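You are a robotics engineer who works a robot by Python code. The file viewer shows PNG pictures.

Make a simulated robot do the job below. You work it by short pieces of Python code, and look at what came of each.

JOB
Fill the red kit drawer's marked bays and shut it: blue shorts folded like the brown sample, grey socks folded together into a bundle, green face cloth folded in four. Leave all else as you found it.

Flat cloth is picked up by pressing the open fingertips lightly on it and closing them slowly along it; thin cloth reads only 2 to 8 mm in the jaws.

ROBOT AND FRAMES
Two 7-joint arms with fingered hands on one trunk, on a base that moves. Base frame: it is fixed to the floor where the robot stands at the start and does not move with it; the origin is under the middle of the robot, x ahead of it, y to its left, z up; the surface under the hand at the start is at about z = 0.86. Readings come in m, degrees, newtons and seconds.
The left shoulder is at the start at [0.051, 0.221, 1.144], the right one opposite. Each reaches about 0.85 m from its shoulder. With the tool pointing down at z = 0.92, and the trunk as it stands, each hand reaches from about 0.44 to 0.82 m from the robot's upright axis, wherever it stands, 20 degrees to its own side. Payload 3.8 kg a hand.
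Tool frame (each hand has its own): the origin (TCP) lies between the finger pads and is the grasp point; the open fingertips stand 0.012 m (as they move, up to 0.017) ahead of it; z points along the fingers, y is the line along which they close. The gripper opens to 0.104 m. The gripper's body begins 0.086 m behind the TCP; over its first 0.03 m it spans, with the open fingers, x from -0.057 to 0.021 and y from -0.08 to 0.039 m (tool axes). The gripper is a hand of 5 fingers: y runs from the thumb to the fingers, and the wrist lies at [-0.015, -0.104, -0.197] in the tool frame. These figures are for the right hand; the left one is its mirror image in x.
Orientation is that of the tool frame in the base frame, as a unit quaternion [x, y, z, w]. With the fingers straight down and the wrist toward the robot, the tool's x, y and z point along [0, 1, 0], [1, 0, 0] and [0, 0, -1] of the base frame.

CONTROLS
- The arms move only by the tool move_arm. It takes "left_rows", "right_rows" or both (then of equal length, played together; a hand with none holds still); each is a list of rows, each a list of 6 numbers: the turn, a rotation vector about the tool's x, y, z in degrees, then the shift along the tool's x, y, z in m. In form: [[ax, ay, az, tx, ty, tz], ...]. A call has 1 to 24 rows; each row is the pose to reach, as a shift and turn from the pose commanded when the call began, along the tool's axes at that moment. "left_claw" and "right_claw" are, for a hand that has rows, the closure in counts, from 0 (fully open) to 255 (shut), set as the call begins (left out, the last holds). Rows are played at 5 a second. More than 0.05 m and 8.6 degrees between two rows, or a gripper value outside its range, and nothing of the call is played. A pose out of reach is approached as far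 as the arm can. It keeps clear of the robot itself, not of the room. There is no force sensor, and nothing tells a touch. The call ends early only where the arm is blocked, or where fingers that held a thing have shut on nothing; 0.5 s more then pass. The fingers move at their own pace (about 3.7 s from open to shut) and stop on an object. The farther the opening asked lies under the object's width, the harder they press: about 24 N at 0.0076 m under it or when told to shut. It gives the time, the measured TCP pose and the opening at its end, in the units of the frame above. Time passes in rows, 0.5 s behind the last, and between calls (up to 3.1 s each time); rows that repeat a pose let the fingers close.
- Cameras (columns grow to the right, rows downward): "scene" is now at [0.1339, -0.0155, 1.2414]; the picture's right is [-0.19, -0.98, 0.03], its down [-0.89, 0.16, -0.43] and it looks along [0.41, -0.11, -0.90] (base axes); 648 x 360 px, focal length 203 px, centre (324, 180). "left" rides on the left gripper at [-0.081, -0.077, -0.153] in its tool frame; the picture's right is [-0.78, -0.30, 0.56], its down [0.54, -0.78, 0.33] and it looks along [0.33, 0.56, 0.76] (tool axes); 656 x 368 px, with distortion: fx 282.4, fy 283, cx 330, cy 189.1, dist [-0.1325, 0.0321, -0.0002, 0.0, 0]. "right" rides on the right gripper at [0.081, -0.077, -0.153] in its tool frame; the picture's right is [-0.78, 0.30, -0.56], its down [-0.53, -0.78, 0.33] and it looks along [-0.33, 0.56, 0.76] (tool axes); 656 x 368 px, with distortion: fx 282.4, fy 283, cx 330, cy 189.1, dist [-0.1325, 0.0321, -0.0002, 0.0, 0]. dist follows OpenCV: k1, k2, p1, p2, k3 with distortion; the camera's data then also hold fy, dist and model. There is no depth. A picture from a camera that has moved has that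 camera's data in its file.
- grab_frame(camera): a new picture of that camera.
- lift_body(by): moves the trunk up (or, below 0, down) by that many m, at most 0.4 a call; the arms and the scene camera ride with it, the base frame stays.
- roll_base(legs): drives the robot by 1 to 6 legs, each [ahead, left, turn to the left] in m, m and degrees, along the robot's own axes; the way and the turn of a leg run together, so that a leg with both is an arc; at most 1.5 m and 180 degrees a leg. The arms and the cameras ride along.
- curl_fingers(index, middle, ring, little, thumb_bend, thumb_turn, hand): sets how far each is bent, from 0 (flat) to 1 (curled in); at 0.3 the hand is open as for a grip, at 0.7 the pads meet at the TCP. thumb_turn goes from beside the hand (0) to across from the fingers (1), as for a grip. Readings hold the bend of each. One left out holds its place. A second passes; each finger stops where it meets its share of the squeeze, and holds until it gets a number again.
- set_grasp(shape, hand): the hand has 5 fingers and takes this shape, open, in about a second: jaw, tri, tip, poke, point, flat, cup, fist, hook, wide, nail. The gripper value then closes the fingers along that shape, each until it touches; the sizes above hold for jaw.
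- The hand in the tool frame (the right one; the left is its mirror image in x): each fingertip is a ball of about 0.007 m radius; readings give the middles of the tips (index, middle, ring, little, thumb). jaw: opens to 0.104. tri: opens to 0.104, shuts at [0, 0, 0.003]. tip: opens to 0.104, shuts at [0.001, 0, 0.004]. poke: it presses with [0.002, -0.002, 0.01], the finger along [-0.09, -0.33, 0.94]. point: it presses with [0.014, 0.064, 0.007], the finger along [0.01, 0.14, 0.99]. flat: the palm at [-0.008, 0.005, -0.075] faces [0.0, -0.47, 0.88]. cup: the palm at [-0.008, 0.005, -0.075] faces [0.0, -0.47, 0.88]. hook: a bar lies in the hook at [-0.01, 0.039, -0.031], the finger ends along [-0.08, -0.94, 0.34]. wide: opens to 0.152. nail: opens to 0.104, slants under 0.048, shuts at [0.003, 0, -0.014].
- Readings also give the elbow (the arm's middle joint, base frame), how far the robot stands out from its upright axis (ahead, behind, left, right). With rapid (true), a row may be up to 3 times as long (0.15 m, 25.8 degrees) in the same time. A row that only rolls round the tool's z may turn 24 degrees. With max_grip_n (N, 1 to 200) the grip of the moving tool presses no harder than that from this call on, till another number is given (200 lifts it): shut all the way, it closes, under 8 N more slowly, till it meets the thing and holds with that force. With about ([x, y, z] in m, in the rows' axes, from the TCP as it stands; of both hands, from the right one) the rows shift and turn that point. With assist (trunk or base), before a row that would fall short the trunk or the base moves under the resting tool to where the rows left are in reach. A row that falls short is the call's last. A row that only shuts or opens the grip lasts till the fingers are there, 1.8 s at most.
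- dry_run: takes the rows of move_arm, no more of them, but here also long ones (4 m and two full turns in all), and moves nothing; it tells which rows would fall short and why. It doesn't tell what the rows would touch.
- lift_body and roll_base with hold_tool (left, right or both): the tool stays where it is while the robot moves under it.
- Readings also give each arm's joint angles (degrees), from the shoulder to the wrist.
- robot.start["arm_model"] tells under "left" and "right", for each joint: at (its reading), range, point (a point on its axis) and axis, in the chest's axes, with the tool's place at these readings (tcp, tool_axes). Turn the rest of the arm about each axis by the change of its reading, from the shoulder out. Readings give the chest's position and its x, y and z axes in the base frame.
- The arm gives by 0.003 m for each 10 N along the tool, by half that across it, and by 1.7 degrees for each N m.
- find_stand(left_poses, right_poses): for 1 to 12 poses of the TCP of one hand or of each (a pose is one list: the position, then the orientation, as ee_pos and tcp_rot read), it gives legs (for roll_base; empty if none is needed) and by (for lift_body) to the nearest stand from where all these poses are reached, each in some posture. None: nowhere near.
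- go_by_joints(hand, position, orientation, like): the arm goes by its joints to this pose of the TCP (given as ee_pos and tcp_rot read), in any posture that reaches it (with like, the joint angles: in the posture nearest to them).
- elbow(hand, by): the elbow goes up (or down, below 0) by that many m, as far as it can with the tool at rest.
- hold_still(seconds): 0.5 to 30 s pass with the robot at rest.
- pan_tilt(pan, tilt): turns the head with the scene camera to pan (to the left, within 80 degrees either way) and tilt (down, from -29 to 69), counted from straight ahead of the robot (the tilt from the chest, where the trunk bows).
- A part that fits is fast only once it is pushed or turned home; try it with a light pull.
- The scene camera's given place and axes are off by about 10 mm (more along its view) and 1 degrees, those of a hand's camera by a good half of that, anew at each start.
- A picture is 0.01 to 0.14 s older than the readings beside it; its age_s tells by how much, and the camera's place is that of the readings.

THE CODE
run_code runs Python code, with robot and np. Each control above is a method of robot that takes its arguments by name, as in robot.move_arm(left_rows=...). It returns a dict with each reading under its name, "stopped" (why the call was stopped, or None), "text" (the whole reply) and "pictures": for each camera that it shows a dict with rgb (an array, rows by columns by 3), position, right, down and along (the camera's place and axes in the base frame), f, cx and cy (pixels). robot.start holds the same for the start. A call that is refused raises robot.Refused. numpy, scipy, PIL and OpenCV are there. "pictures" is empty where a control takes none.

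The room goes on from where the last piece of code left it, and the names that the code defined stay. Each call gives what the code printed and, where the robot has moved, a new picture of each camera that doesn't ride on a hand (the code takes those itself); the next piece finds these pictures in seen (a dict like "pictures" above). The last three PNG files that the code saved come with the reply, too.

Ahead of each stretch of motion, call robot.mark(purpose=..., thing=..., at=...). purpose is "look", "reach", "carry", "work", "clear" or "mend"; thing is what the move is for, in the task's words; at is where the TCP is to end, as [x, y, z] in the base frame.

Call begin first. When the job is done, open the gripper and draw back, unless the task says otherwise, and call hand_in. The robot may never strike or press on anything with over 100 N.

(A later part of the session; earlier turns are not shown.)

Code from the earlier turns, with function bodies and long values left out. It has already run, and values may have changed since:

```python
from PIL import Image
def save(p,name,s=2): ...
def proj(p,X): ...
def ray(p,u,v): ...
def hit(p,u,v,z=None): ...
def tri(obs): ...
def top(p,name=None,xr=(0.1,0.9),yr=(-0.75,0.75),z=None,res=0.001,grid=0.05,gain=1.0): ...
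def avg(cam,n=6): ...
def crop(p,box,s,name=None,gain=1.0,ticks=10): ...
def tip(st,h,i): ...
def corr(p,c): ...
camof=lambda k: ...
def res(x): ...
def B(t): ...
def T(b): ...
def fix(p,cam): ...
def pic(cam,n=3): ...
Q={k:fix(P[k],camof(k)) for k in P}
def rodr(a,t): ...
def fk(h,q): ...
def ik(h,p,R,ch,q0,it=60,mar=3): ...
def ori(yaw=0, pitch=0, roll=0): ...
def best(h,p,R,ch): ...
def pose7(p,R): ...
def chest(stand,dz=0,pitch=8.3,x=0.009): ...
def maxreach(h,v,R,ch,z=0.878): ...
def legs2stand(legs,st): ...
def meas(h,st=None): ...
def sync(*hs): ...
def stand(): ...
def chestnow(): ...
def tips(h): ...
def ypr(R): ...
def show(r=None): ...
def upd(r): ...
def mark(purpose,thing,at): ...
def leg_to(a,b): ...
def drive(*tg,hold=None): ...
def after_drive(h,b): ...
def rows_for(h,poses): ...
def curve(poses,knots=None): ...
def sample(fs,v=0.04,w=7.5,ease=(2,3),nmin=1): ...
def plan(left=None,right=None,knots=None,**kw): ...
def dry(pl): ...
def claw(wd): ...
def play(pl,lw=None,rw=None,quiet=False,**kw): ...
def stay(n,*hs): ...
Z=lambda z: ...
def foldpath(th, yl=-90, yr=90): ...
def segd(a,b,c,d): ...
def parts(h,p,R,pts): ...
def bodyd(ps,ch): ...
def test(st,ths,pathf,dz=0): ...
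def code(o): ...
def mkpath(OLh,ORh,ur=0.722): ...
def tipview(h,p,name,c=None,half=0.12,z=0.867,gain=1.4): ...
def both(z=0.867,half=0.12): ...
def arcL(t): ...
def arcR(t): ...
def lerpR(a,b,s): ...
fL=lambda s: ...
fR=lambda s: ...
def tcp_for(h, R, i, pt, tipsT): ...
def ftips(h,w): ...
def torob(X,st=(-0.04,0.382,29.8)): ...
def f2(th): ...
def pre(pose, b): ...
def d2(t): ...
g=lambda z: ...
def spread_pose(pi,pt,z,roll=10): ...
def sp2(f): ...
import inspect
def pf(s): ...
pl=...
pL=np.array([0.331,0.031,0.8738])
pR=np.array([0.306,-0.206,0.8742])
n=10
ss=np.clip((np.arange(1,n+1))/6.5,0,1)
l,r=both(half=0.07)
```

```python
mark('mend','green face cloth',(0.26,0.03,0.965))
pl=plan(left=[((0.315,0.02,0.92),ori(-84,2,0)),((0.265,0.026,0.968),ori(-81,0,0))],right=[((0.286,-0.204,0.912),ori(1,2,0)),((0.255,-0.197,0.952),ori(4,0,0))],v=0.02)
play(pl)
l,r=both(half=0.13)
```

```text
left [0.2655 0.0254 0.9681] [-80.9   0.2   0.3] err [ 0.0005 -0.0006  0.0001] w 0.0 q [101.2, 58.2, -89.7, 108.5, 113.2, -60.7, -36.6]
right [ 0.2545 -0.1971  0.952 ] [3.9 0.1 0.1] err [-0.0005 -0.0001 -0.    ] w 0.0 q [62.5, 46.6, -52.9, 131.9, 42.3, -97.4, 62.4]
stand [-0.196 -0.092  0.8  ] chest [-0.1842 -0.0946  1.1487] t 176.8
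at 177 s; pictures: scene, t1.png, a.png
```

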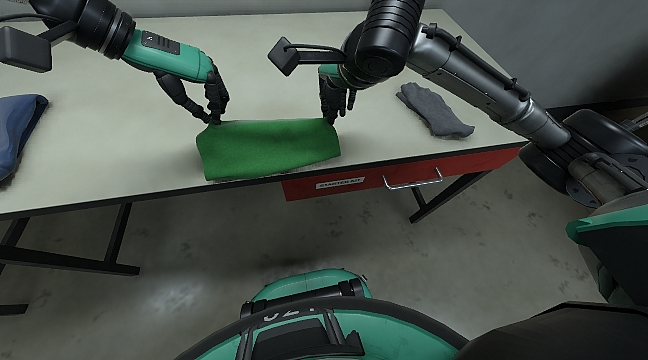

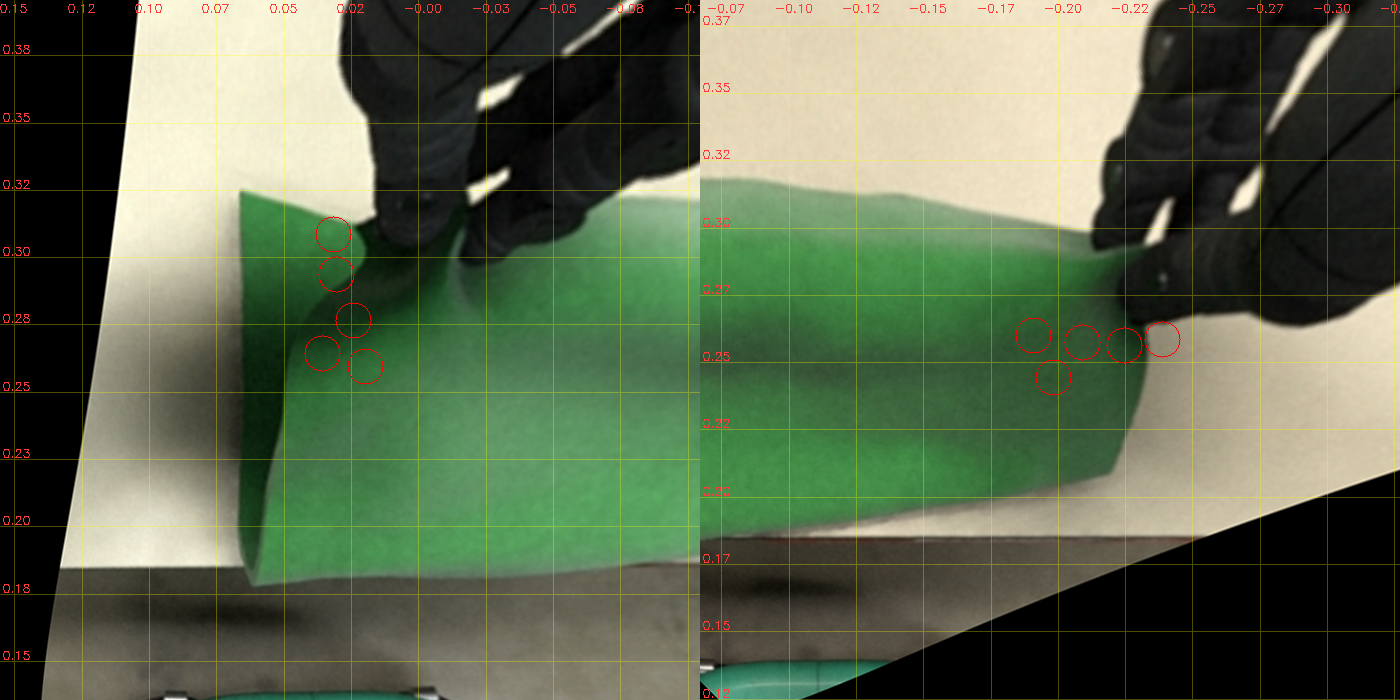

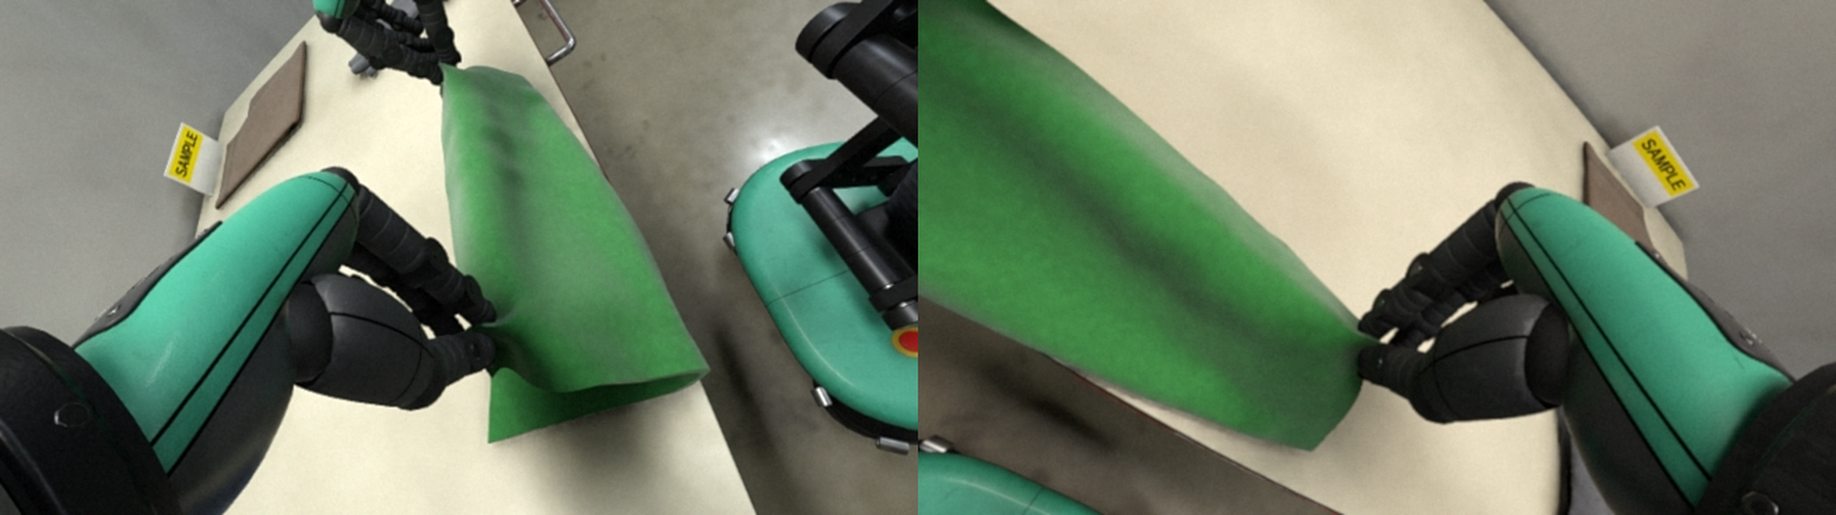

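```python
Q['l13']=l;Q['r13']=r; s=pic('scene',5); Q['s13']=s
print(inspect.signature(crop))
crop(l,(250,0,430,130),7,'c1.png',1.5)
crop(r,(220,150,400,340),5,'c2.png',1.5)
crop(s,(180,90,370,200),6,'c3.png',1.6)
```

```text
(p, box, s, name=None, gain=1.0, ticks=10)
at 177 s; pictures: c1.png, c2.png, c3.png
```

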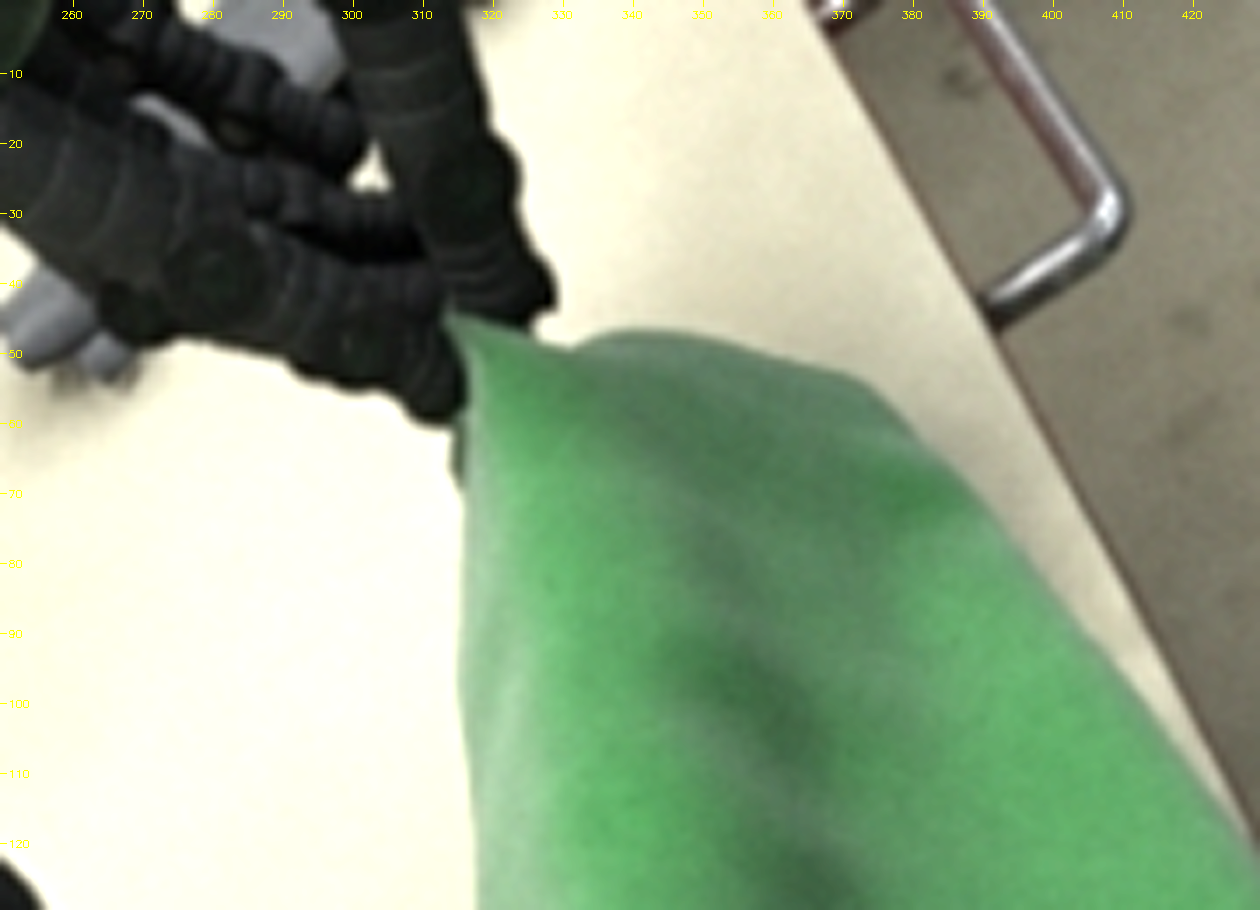

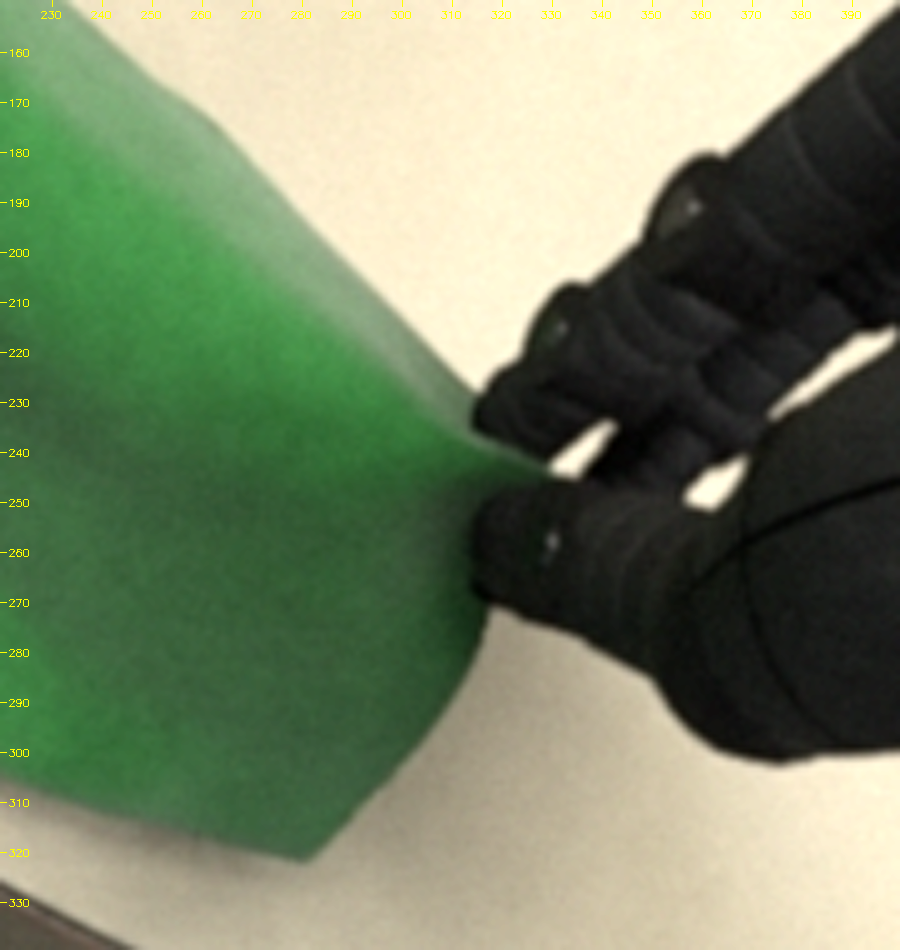

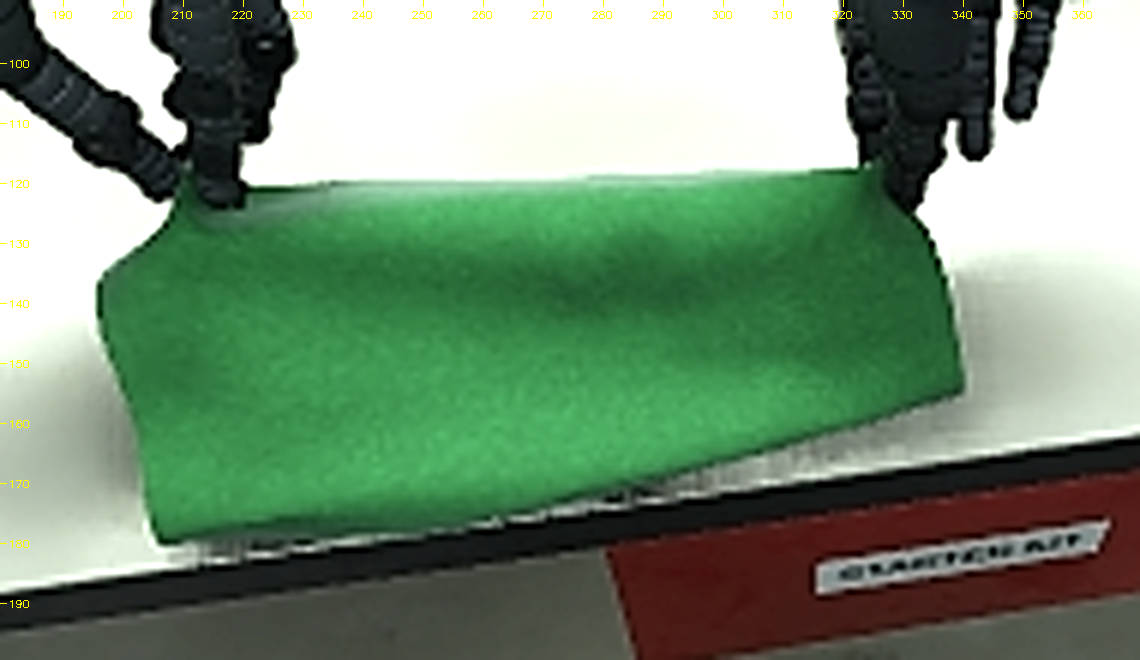

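```python
mark('mend','green face cloth',(0.315,0.03,0.90))
pl=plan(left=[((0.295,0.03,0.945),ori(-81,0,0)),((0.315,0.032,0.905),ori(-81,2,0))],right=[((0.287,-0.194,0.925),ori(4,-3,0)),((0.308,-0.192,0.888),ori(4,-6,0))],v=0.02)
play(pl)
l,r=both(half=0.09)
```

```text
left [0.3148 0.0316 0.9056] [-81.    1.9   0.2] err [-0.0002 -0.0004  0.0006] w 0.0 q [94.0, 52.3, -91.4, 95.4, 114.7, -56.4, -48.2]
right [ 0.3077 -0.1918  0.8878] [ 3.8 -5.9 -0. ] err [-0.0003  0.0002 -0.0002] w 0.0 q [60.9, 40.6, -56.8, 114.9, 40.6, -89.7, 55.6]
stand [-0.196 -0.092  0.8  ] chest [-0.1844 -0.0947  1.1486] t 178.8
at 179 s; pictures: scene, t1.png, a.png
```

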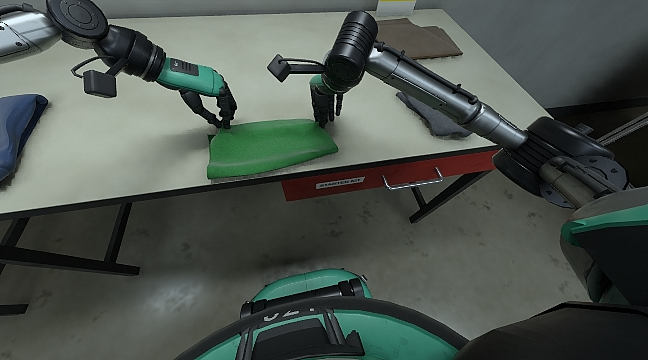

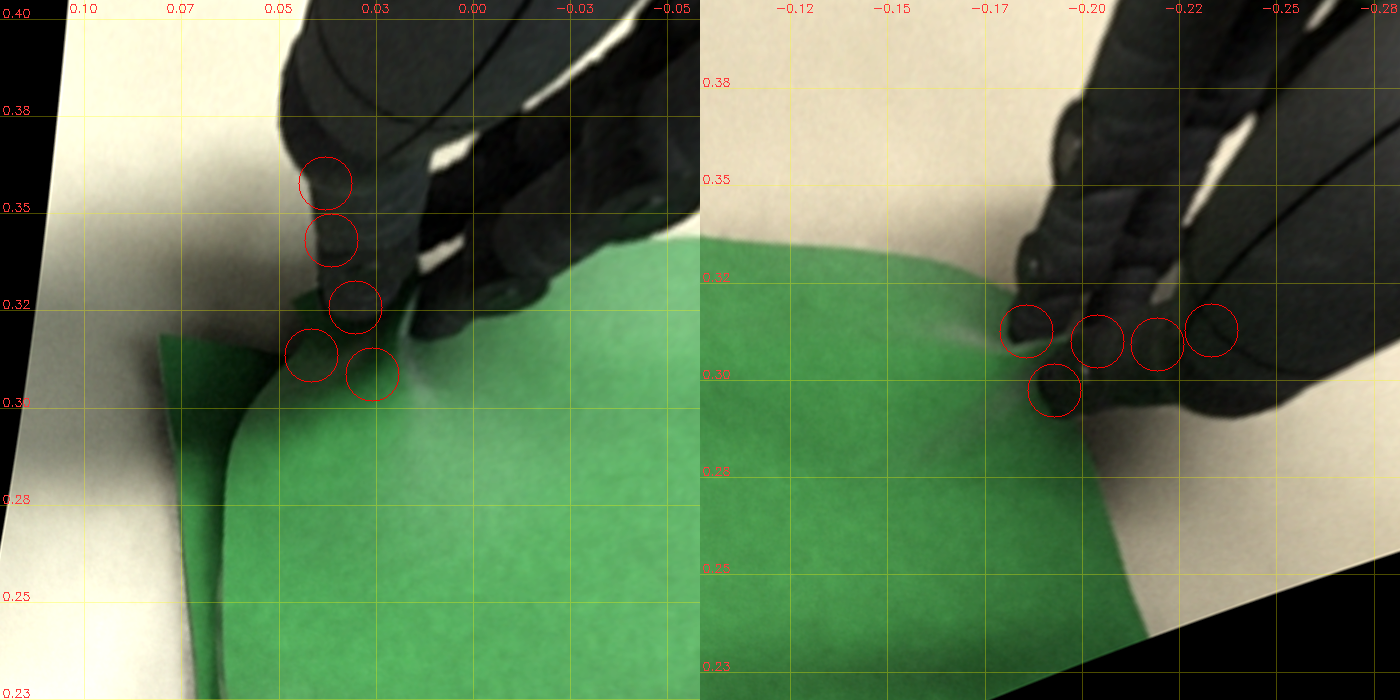

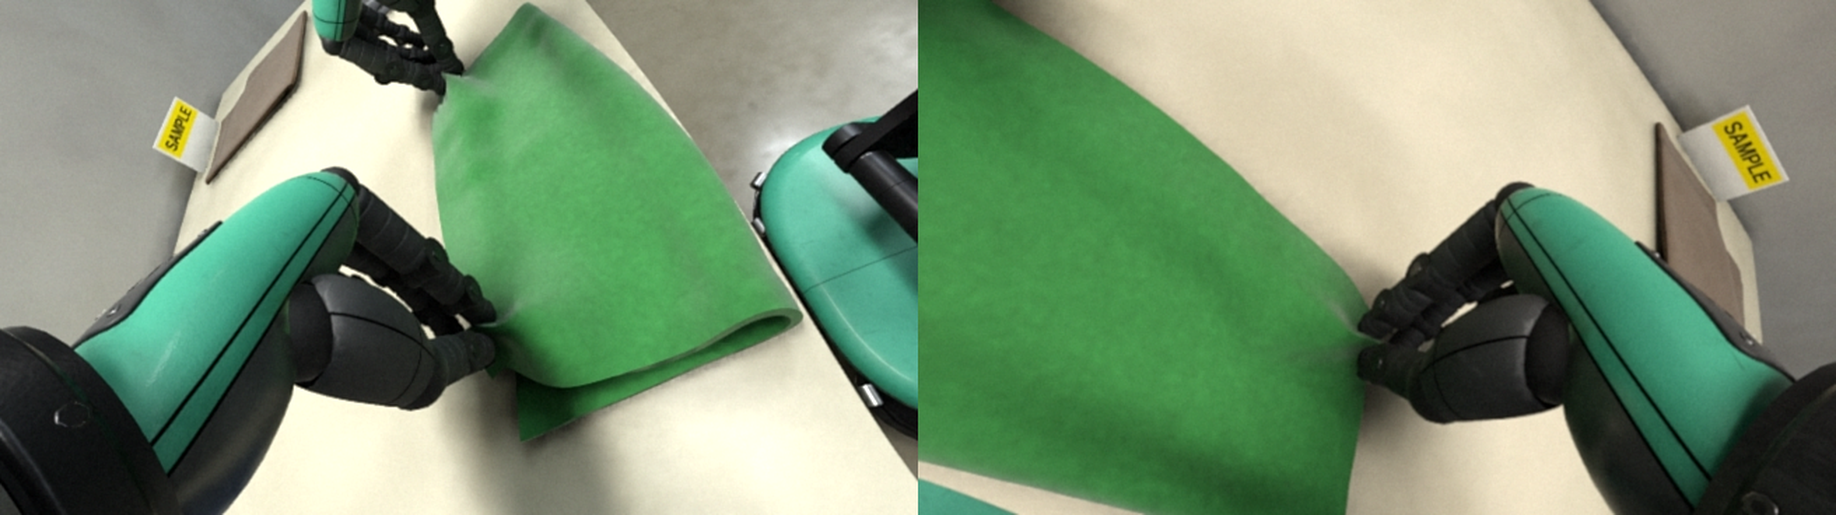

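```python
Q['l14']=l;Q['r14']=r; s=pic('scene',5); Q['s14']=s
crop(l,(270,0,420,130),8,'c1.png',1.5)
top(r,'c2.png',xr=(0.17,0.39),yr=(-0.25,0.02),z=0.868,res=0.0003,grid=0.02,gain=1.4)
top(l,'c3.png',xr=(0.17,0.39),yr=(-0.25,0.12),z=0.868,res=0.0003,grid=0.02,gain=1.4)
```

```text
at 179 s; pictures: c1.png, c2.png, c3.png
```

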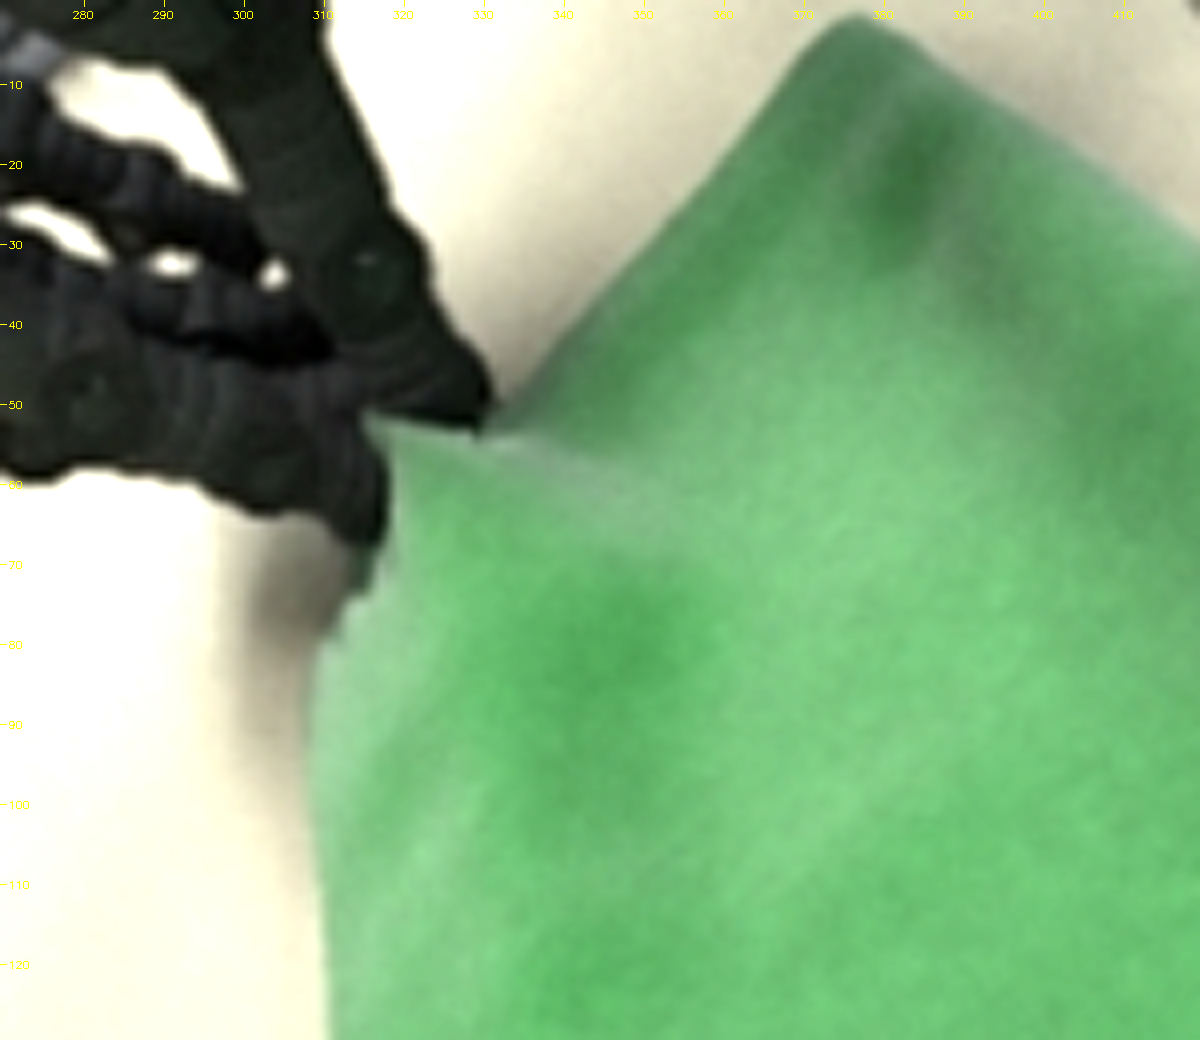

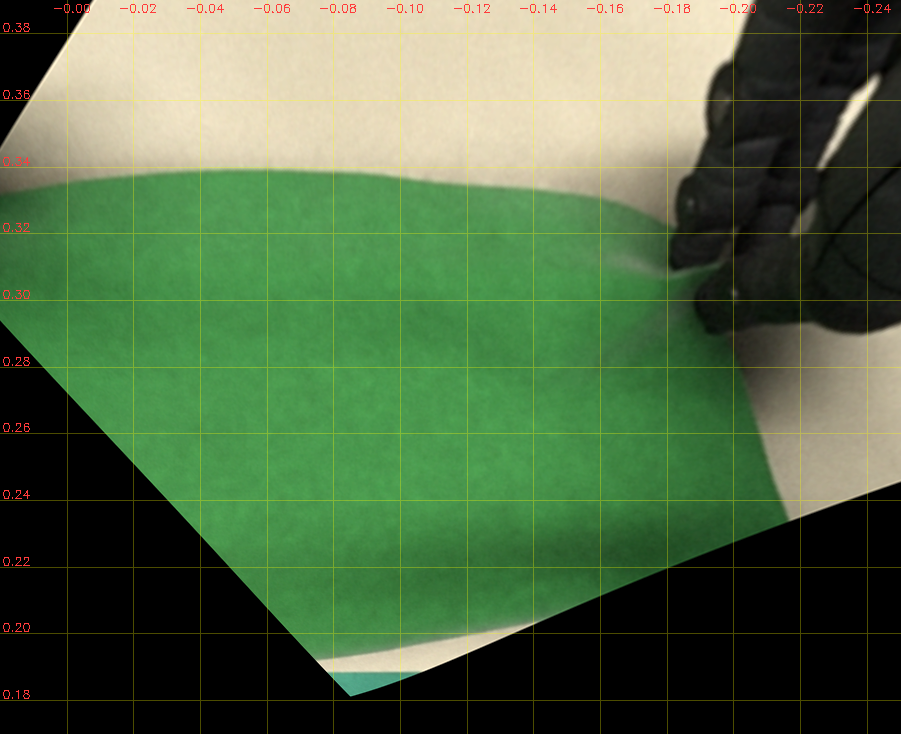

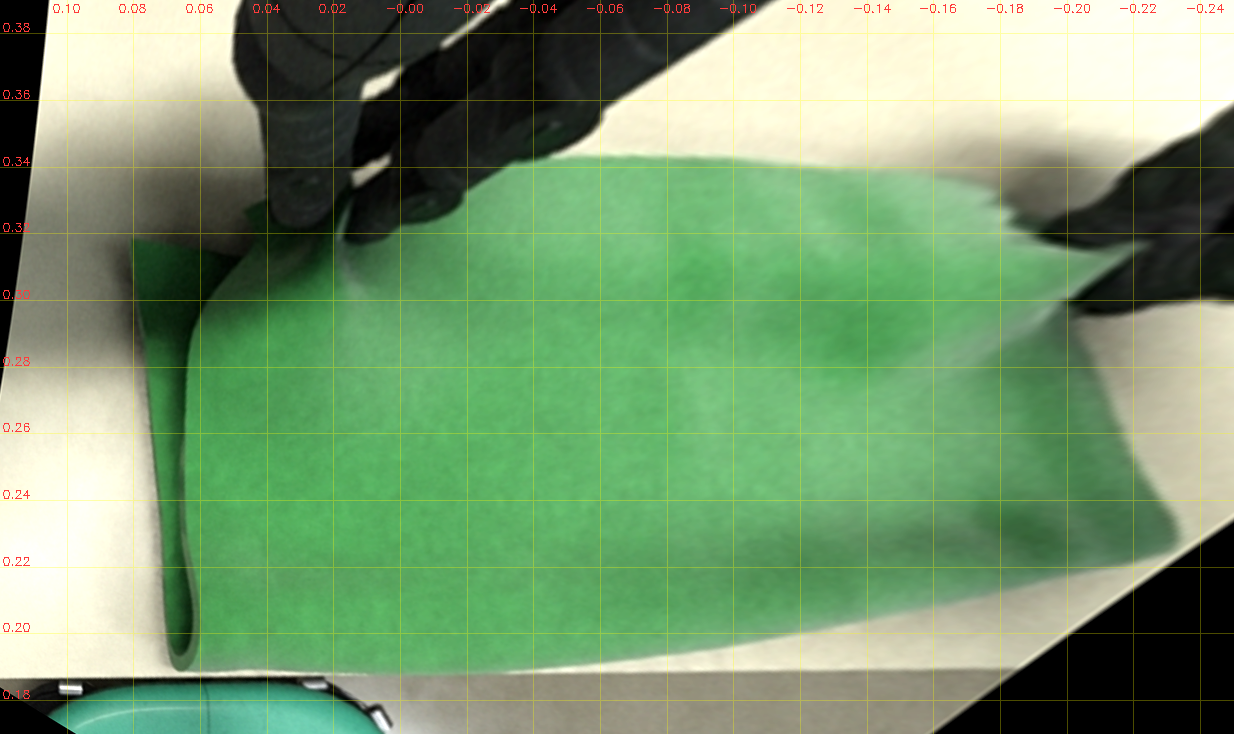

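```python
pl=plan(left=[((0.335,0.03,1.0),ori(-83,0,0)),((0.41,0.028,1.155),ori(-85,0,0))],right=[((0.33,-0.192,0.965),ori(2,0,0)),((0.41,-0.191,1.115),ori(0,0,0))],v=0.03)
if dry(pl):
    mark('mend','green face cloth',(0.41,0.028,1.155))
    play(pl)
    l,r=pic('left'),pic('right'); s=pic('scene',4)
    Image.fromarray(np.clip(np.hstack([l['rgb'],r['rgb']])*1.35,0,255).astype(np.uint8)).resize((1836,515),Image.LANCZOS).save('a.png')
    crop(s,(130,0,400,190),4.5,'c1.png',1.5)
```

```text
11 rows: every row is in reach
left [0.4093 0.0276 1.1554] [-85.1   0.1  -0. ] err [-0.0007 -0.0004  0.0004] w 0.0 q [115.5, 21.6, -81.8, 41.4, 123.1, -93.3, -57.5]
right [ 0.4099 -0.1912  1.1144] [-0.1 -0.1 -0.2] err [-0.0001 -0.0002 -0.0006] w 0.0 q [89.9, 24.7, -49.3, 87.1, 47.4, -101.9, 43.4]
stand [-0.196 -0.092  0.8  ] chest [-0.1848 -0.0949  1.1498] t 182.0
at 182 s; pictures: scene, a.png, c1.png
```

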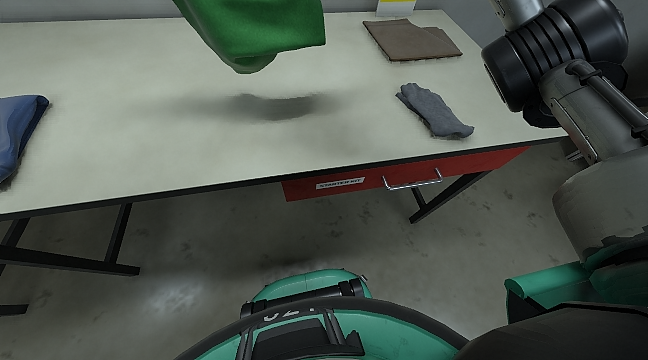

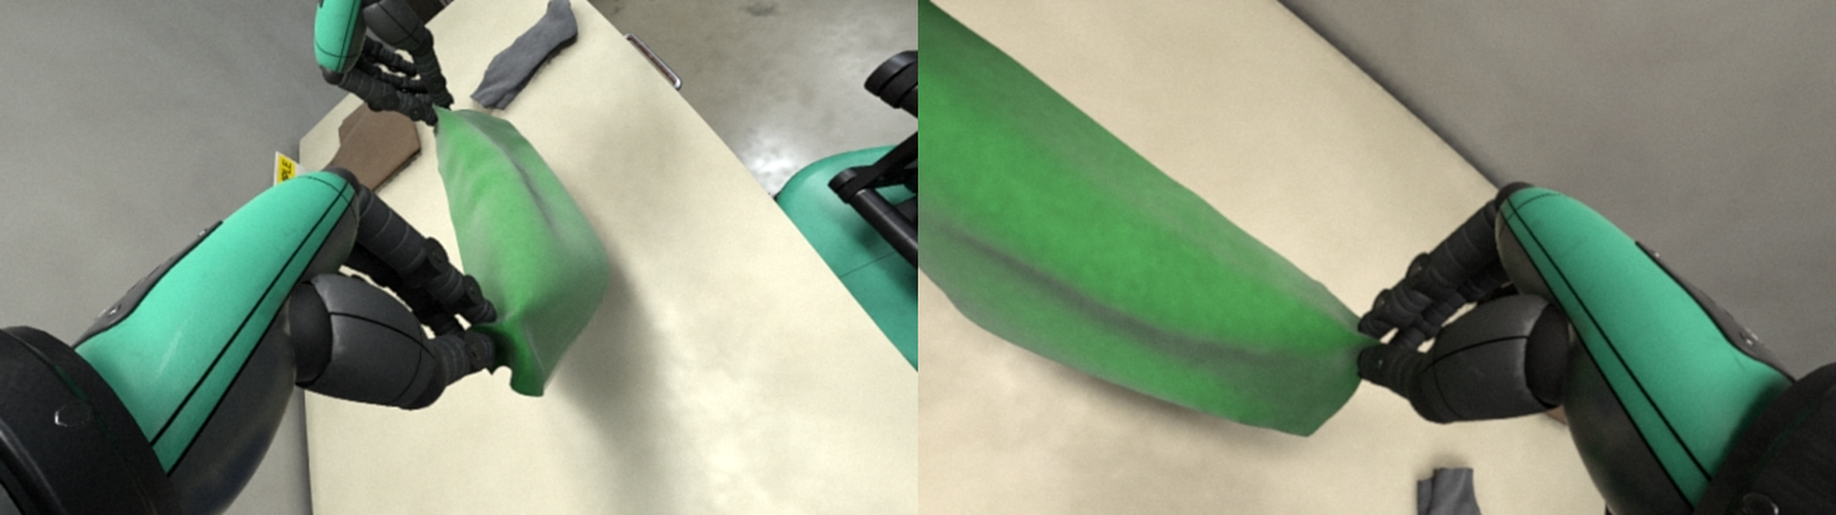

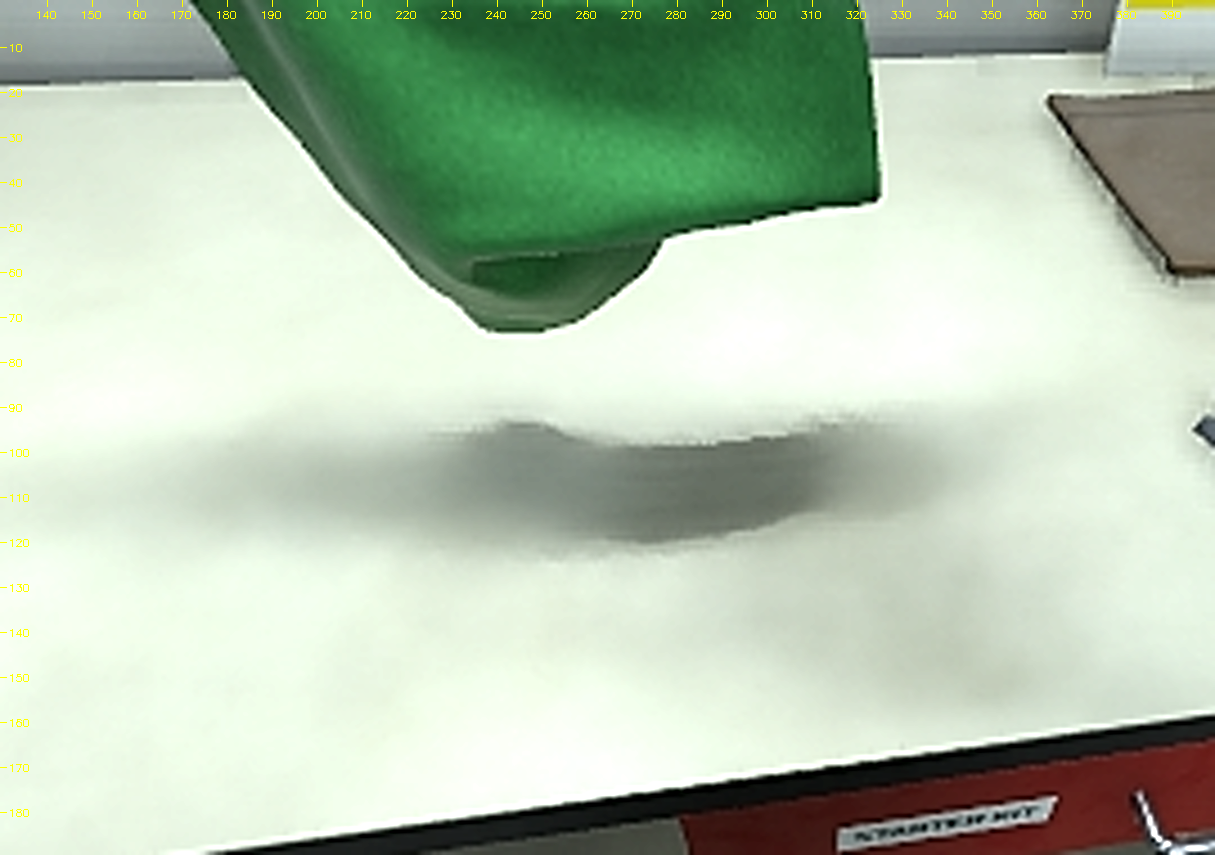

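```python
Q['l15']=l;Q['r15']=r;Q['s15']=s
for px in [(247,73),(277,52),(233,58),(325,44),(185,17)]:
    print(px,[np.round(hit(s,*px,z),3).tolist() for z in (0.90,0.94,0.98,1.02)])
for px in [(243,93),(275,98),(275,121),(312,105)]: print('shadow',np.round(hit(s,*px,0.8635),3))
print(np.round(tri([(s,325,44),(r,279,310)])[0],3) if isinstance(tri([(s,325,44),(r,279,310)]),tuple) else tri([(s,325,44),(r,279,310)]))
crop(l,(290,50,460,300),3.6,'c1.png',1.5)
crop(s,(200,20,340,90),9,'c2.png',2.0)
```

```text
(247, 73) [[0.5, -0.023, 0.9], [0.437, -0.033, 0.94], [0.373, -0.044, 0.98], [0.31, -0.054, 1.02]]
(277, 52) [[0.595, -0.111, 0.9], [0.52, -0.111, 0.94], [0.446, -0.112, 0.98], [0.372, -0.112, 1.02]]
(233, 58) [[0.576, 0.015, 0.9], [0.504, 0.001, 0.94], [0.431, -0.014, 0.98], [0.359, -0.029, 1.02]]
(325, 44) [[0.625, -0.265, 0.9], [0.548, -0.247, 0.94], [0.47, -0.23, 0.98], [0.392, -0.212, 1.02]]
(185, 17) [[0.833, 0.177, 0.9], [0.732, 0.144, 0.94], [0.63, 0.111, 0.98], [0.528, 0.078, 1.02]]
shadow [ 0.468 -0.002  0.864]
shadow [ 0.436 -0.088  0.864]
shadow [ 0.348 -0.082  0.864]
shadow [ 0.395 -0.186  0.864]
[ 0.371 -0.206  1.031]
at 182 s; pictures: c1.png, c2.png
```

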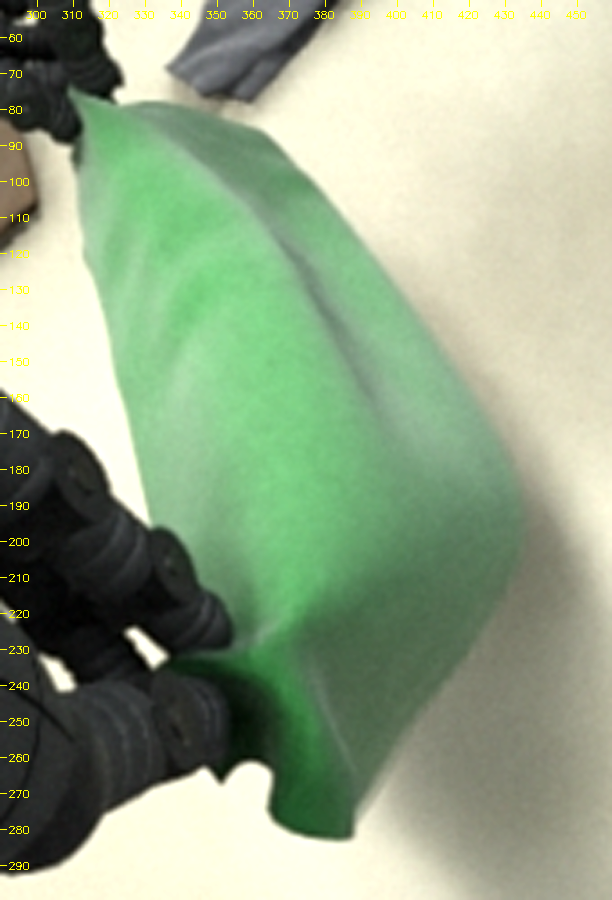

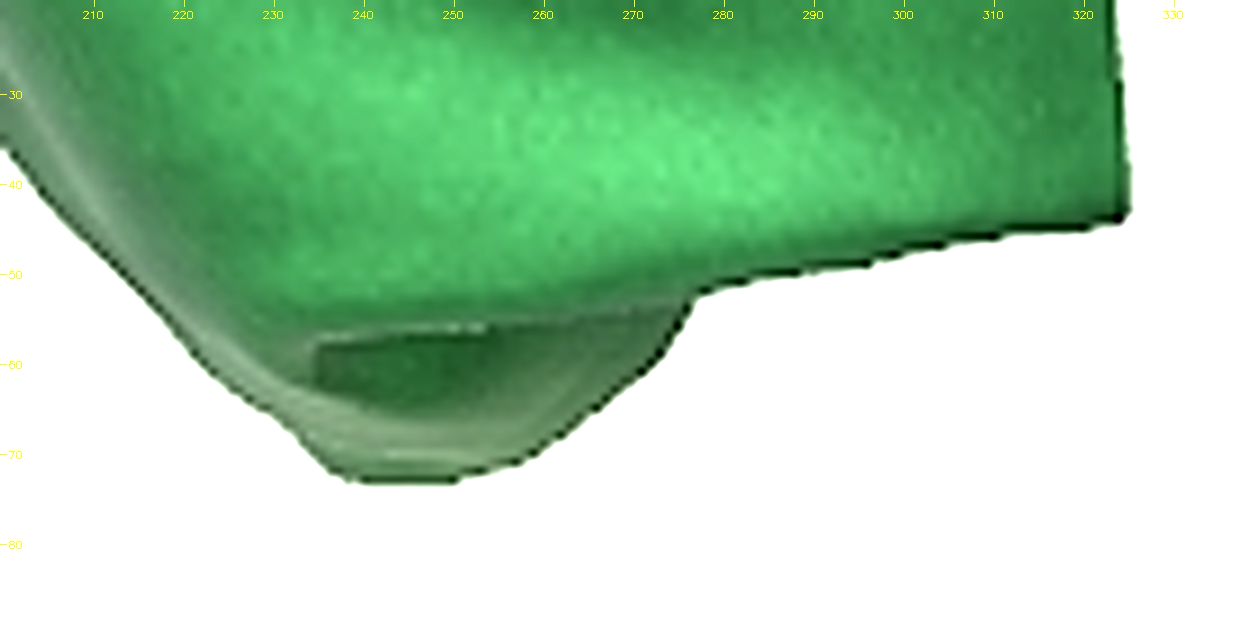

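```python
LW=[((0.485,0.065,1.12),ori(-76,0,16)),((0.455,0.06,1.055),ori(-78,0,12)),((0.38,0.04,1.005),ori(-82,0,6)),((0.29,0.015,0.985),ori(-85,0,0))]
RW=[((0.485,-0.154,1.08),ori(0,10,0)),((0.452,-0.159,1.018),ori(0,8,0)),((0.372,-0.179,0.972),ori(0,4,0)),((0.275,-0.205,0.955),ori(0,0,0))]
pl=plan(left=LW,right=RW,v=0.025)
if dry(pl):
    mark('mend','green face cloth',(0.29,0.015,0.985))
    play(pl)
    l,r=both(half=0.15); s=pic('scene',4)
    crop(s,(170,70,370,200),6,'c1.png',1.5)
```

```text
17 rows: every row is in reach
left [0.2899 0.0151 0.9857] [-85.   -0.1   0.2] err [-0.0001  0.0001  0.0007] w 0.0 q [103.8, 51.9, -90.4, 100.0, 117.7, -64.4, -42.5]
right [ 0.2743 -0.2053  0.9546] [-0.1  0.1  0.1] err [-0.0007 -0.0003 -0.0004] w 0.0 q [64.4, 45.8, -53.6, 128.2, 41.9, -97.9, 63.8]
stand [-0.196 -0.092  0.8  ] chest [-0.1845 -0.0947  1.1488] t 186.2
at 187 s; pictures: scene, t1.png, a.png, c1.png
```

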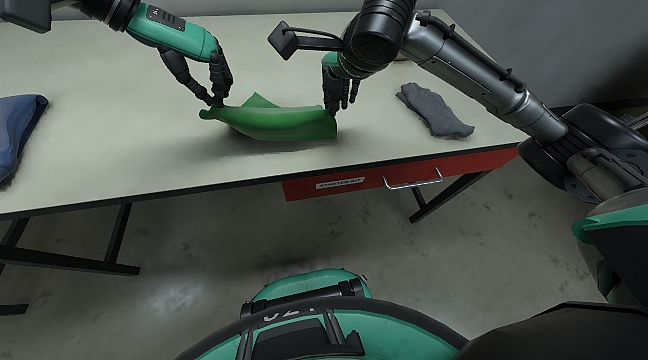

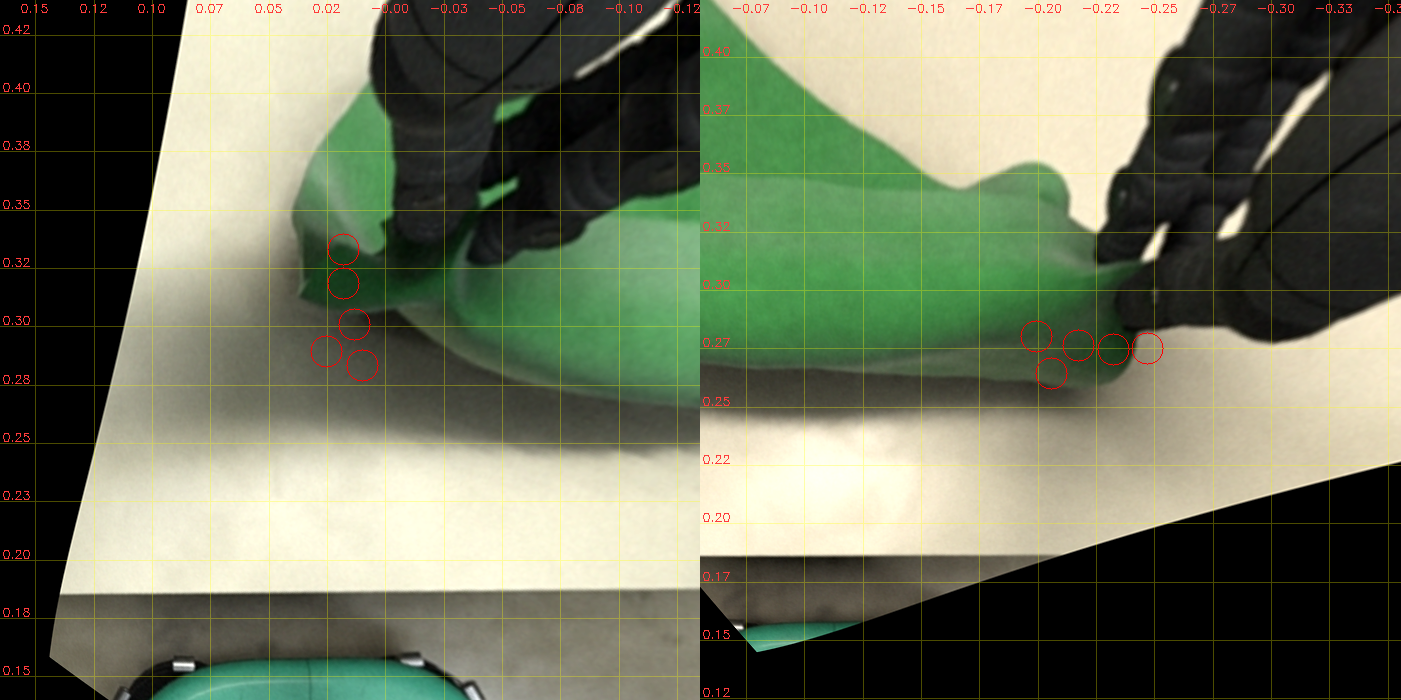

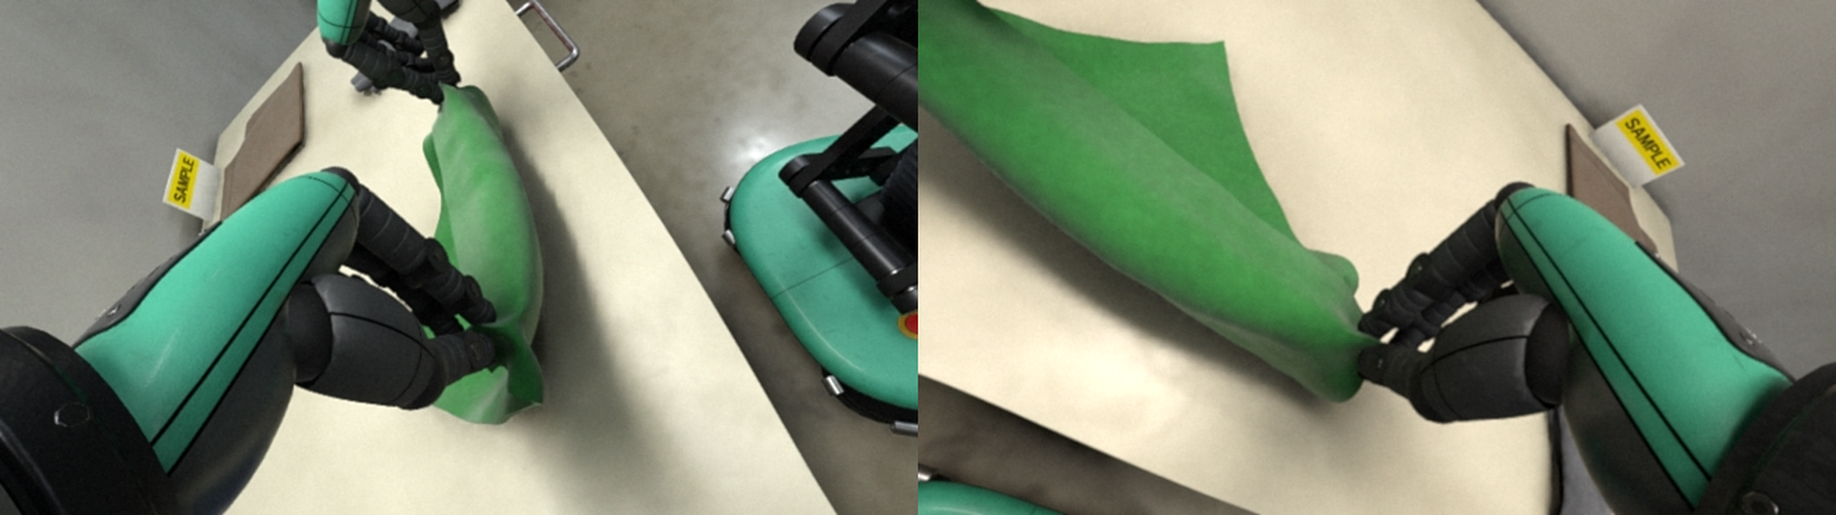

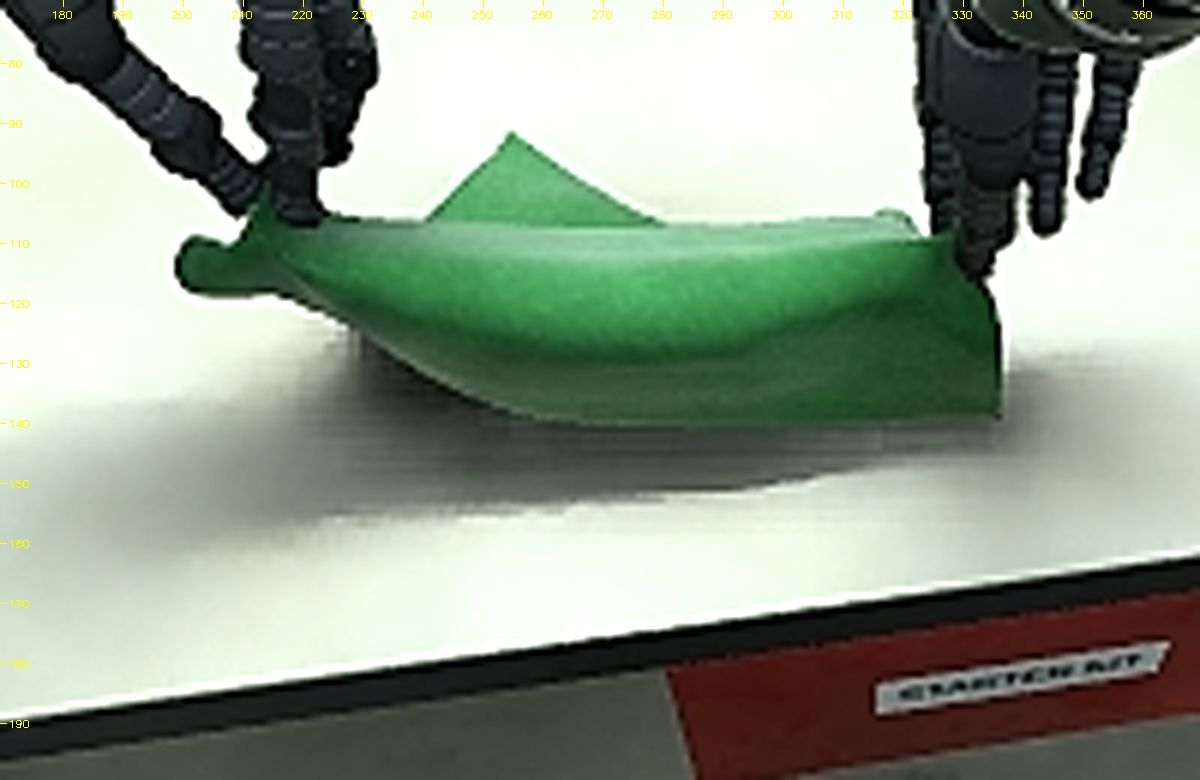

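```python
Q['l16']=l;Q['r16']=r;Q['s16']=s
top(r,'c1.png',xr=(0.2,0.52),yr=(-0.27,0.1),z=0.867,res=0.0004,grid=0.02,gain=1.4)
top(l,'c2.png',xr=(0.2,0.52),yr=(-0.27,0.1),z=0.867,res=0.0004,grid=0.02,gain=1.4)
top(s,'c3.png',xr=(0.2,0.52),yr=(-0.27,0.1),z=0.867,res=0.0004,grid=0.02,gain=1.4)
```

```text
at 187 s; pictures: c1.png, c2.png, c3.png
```

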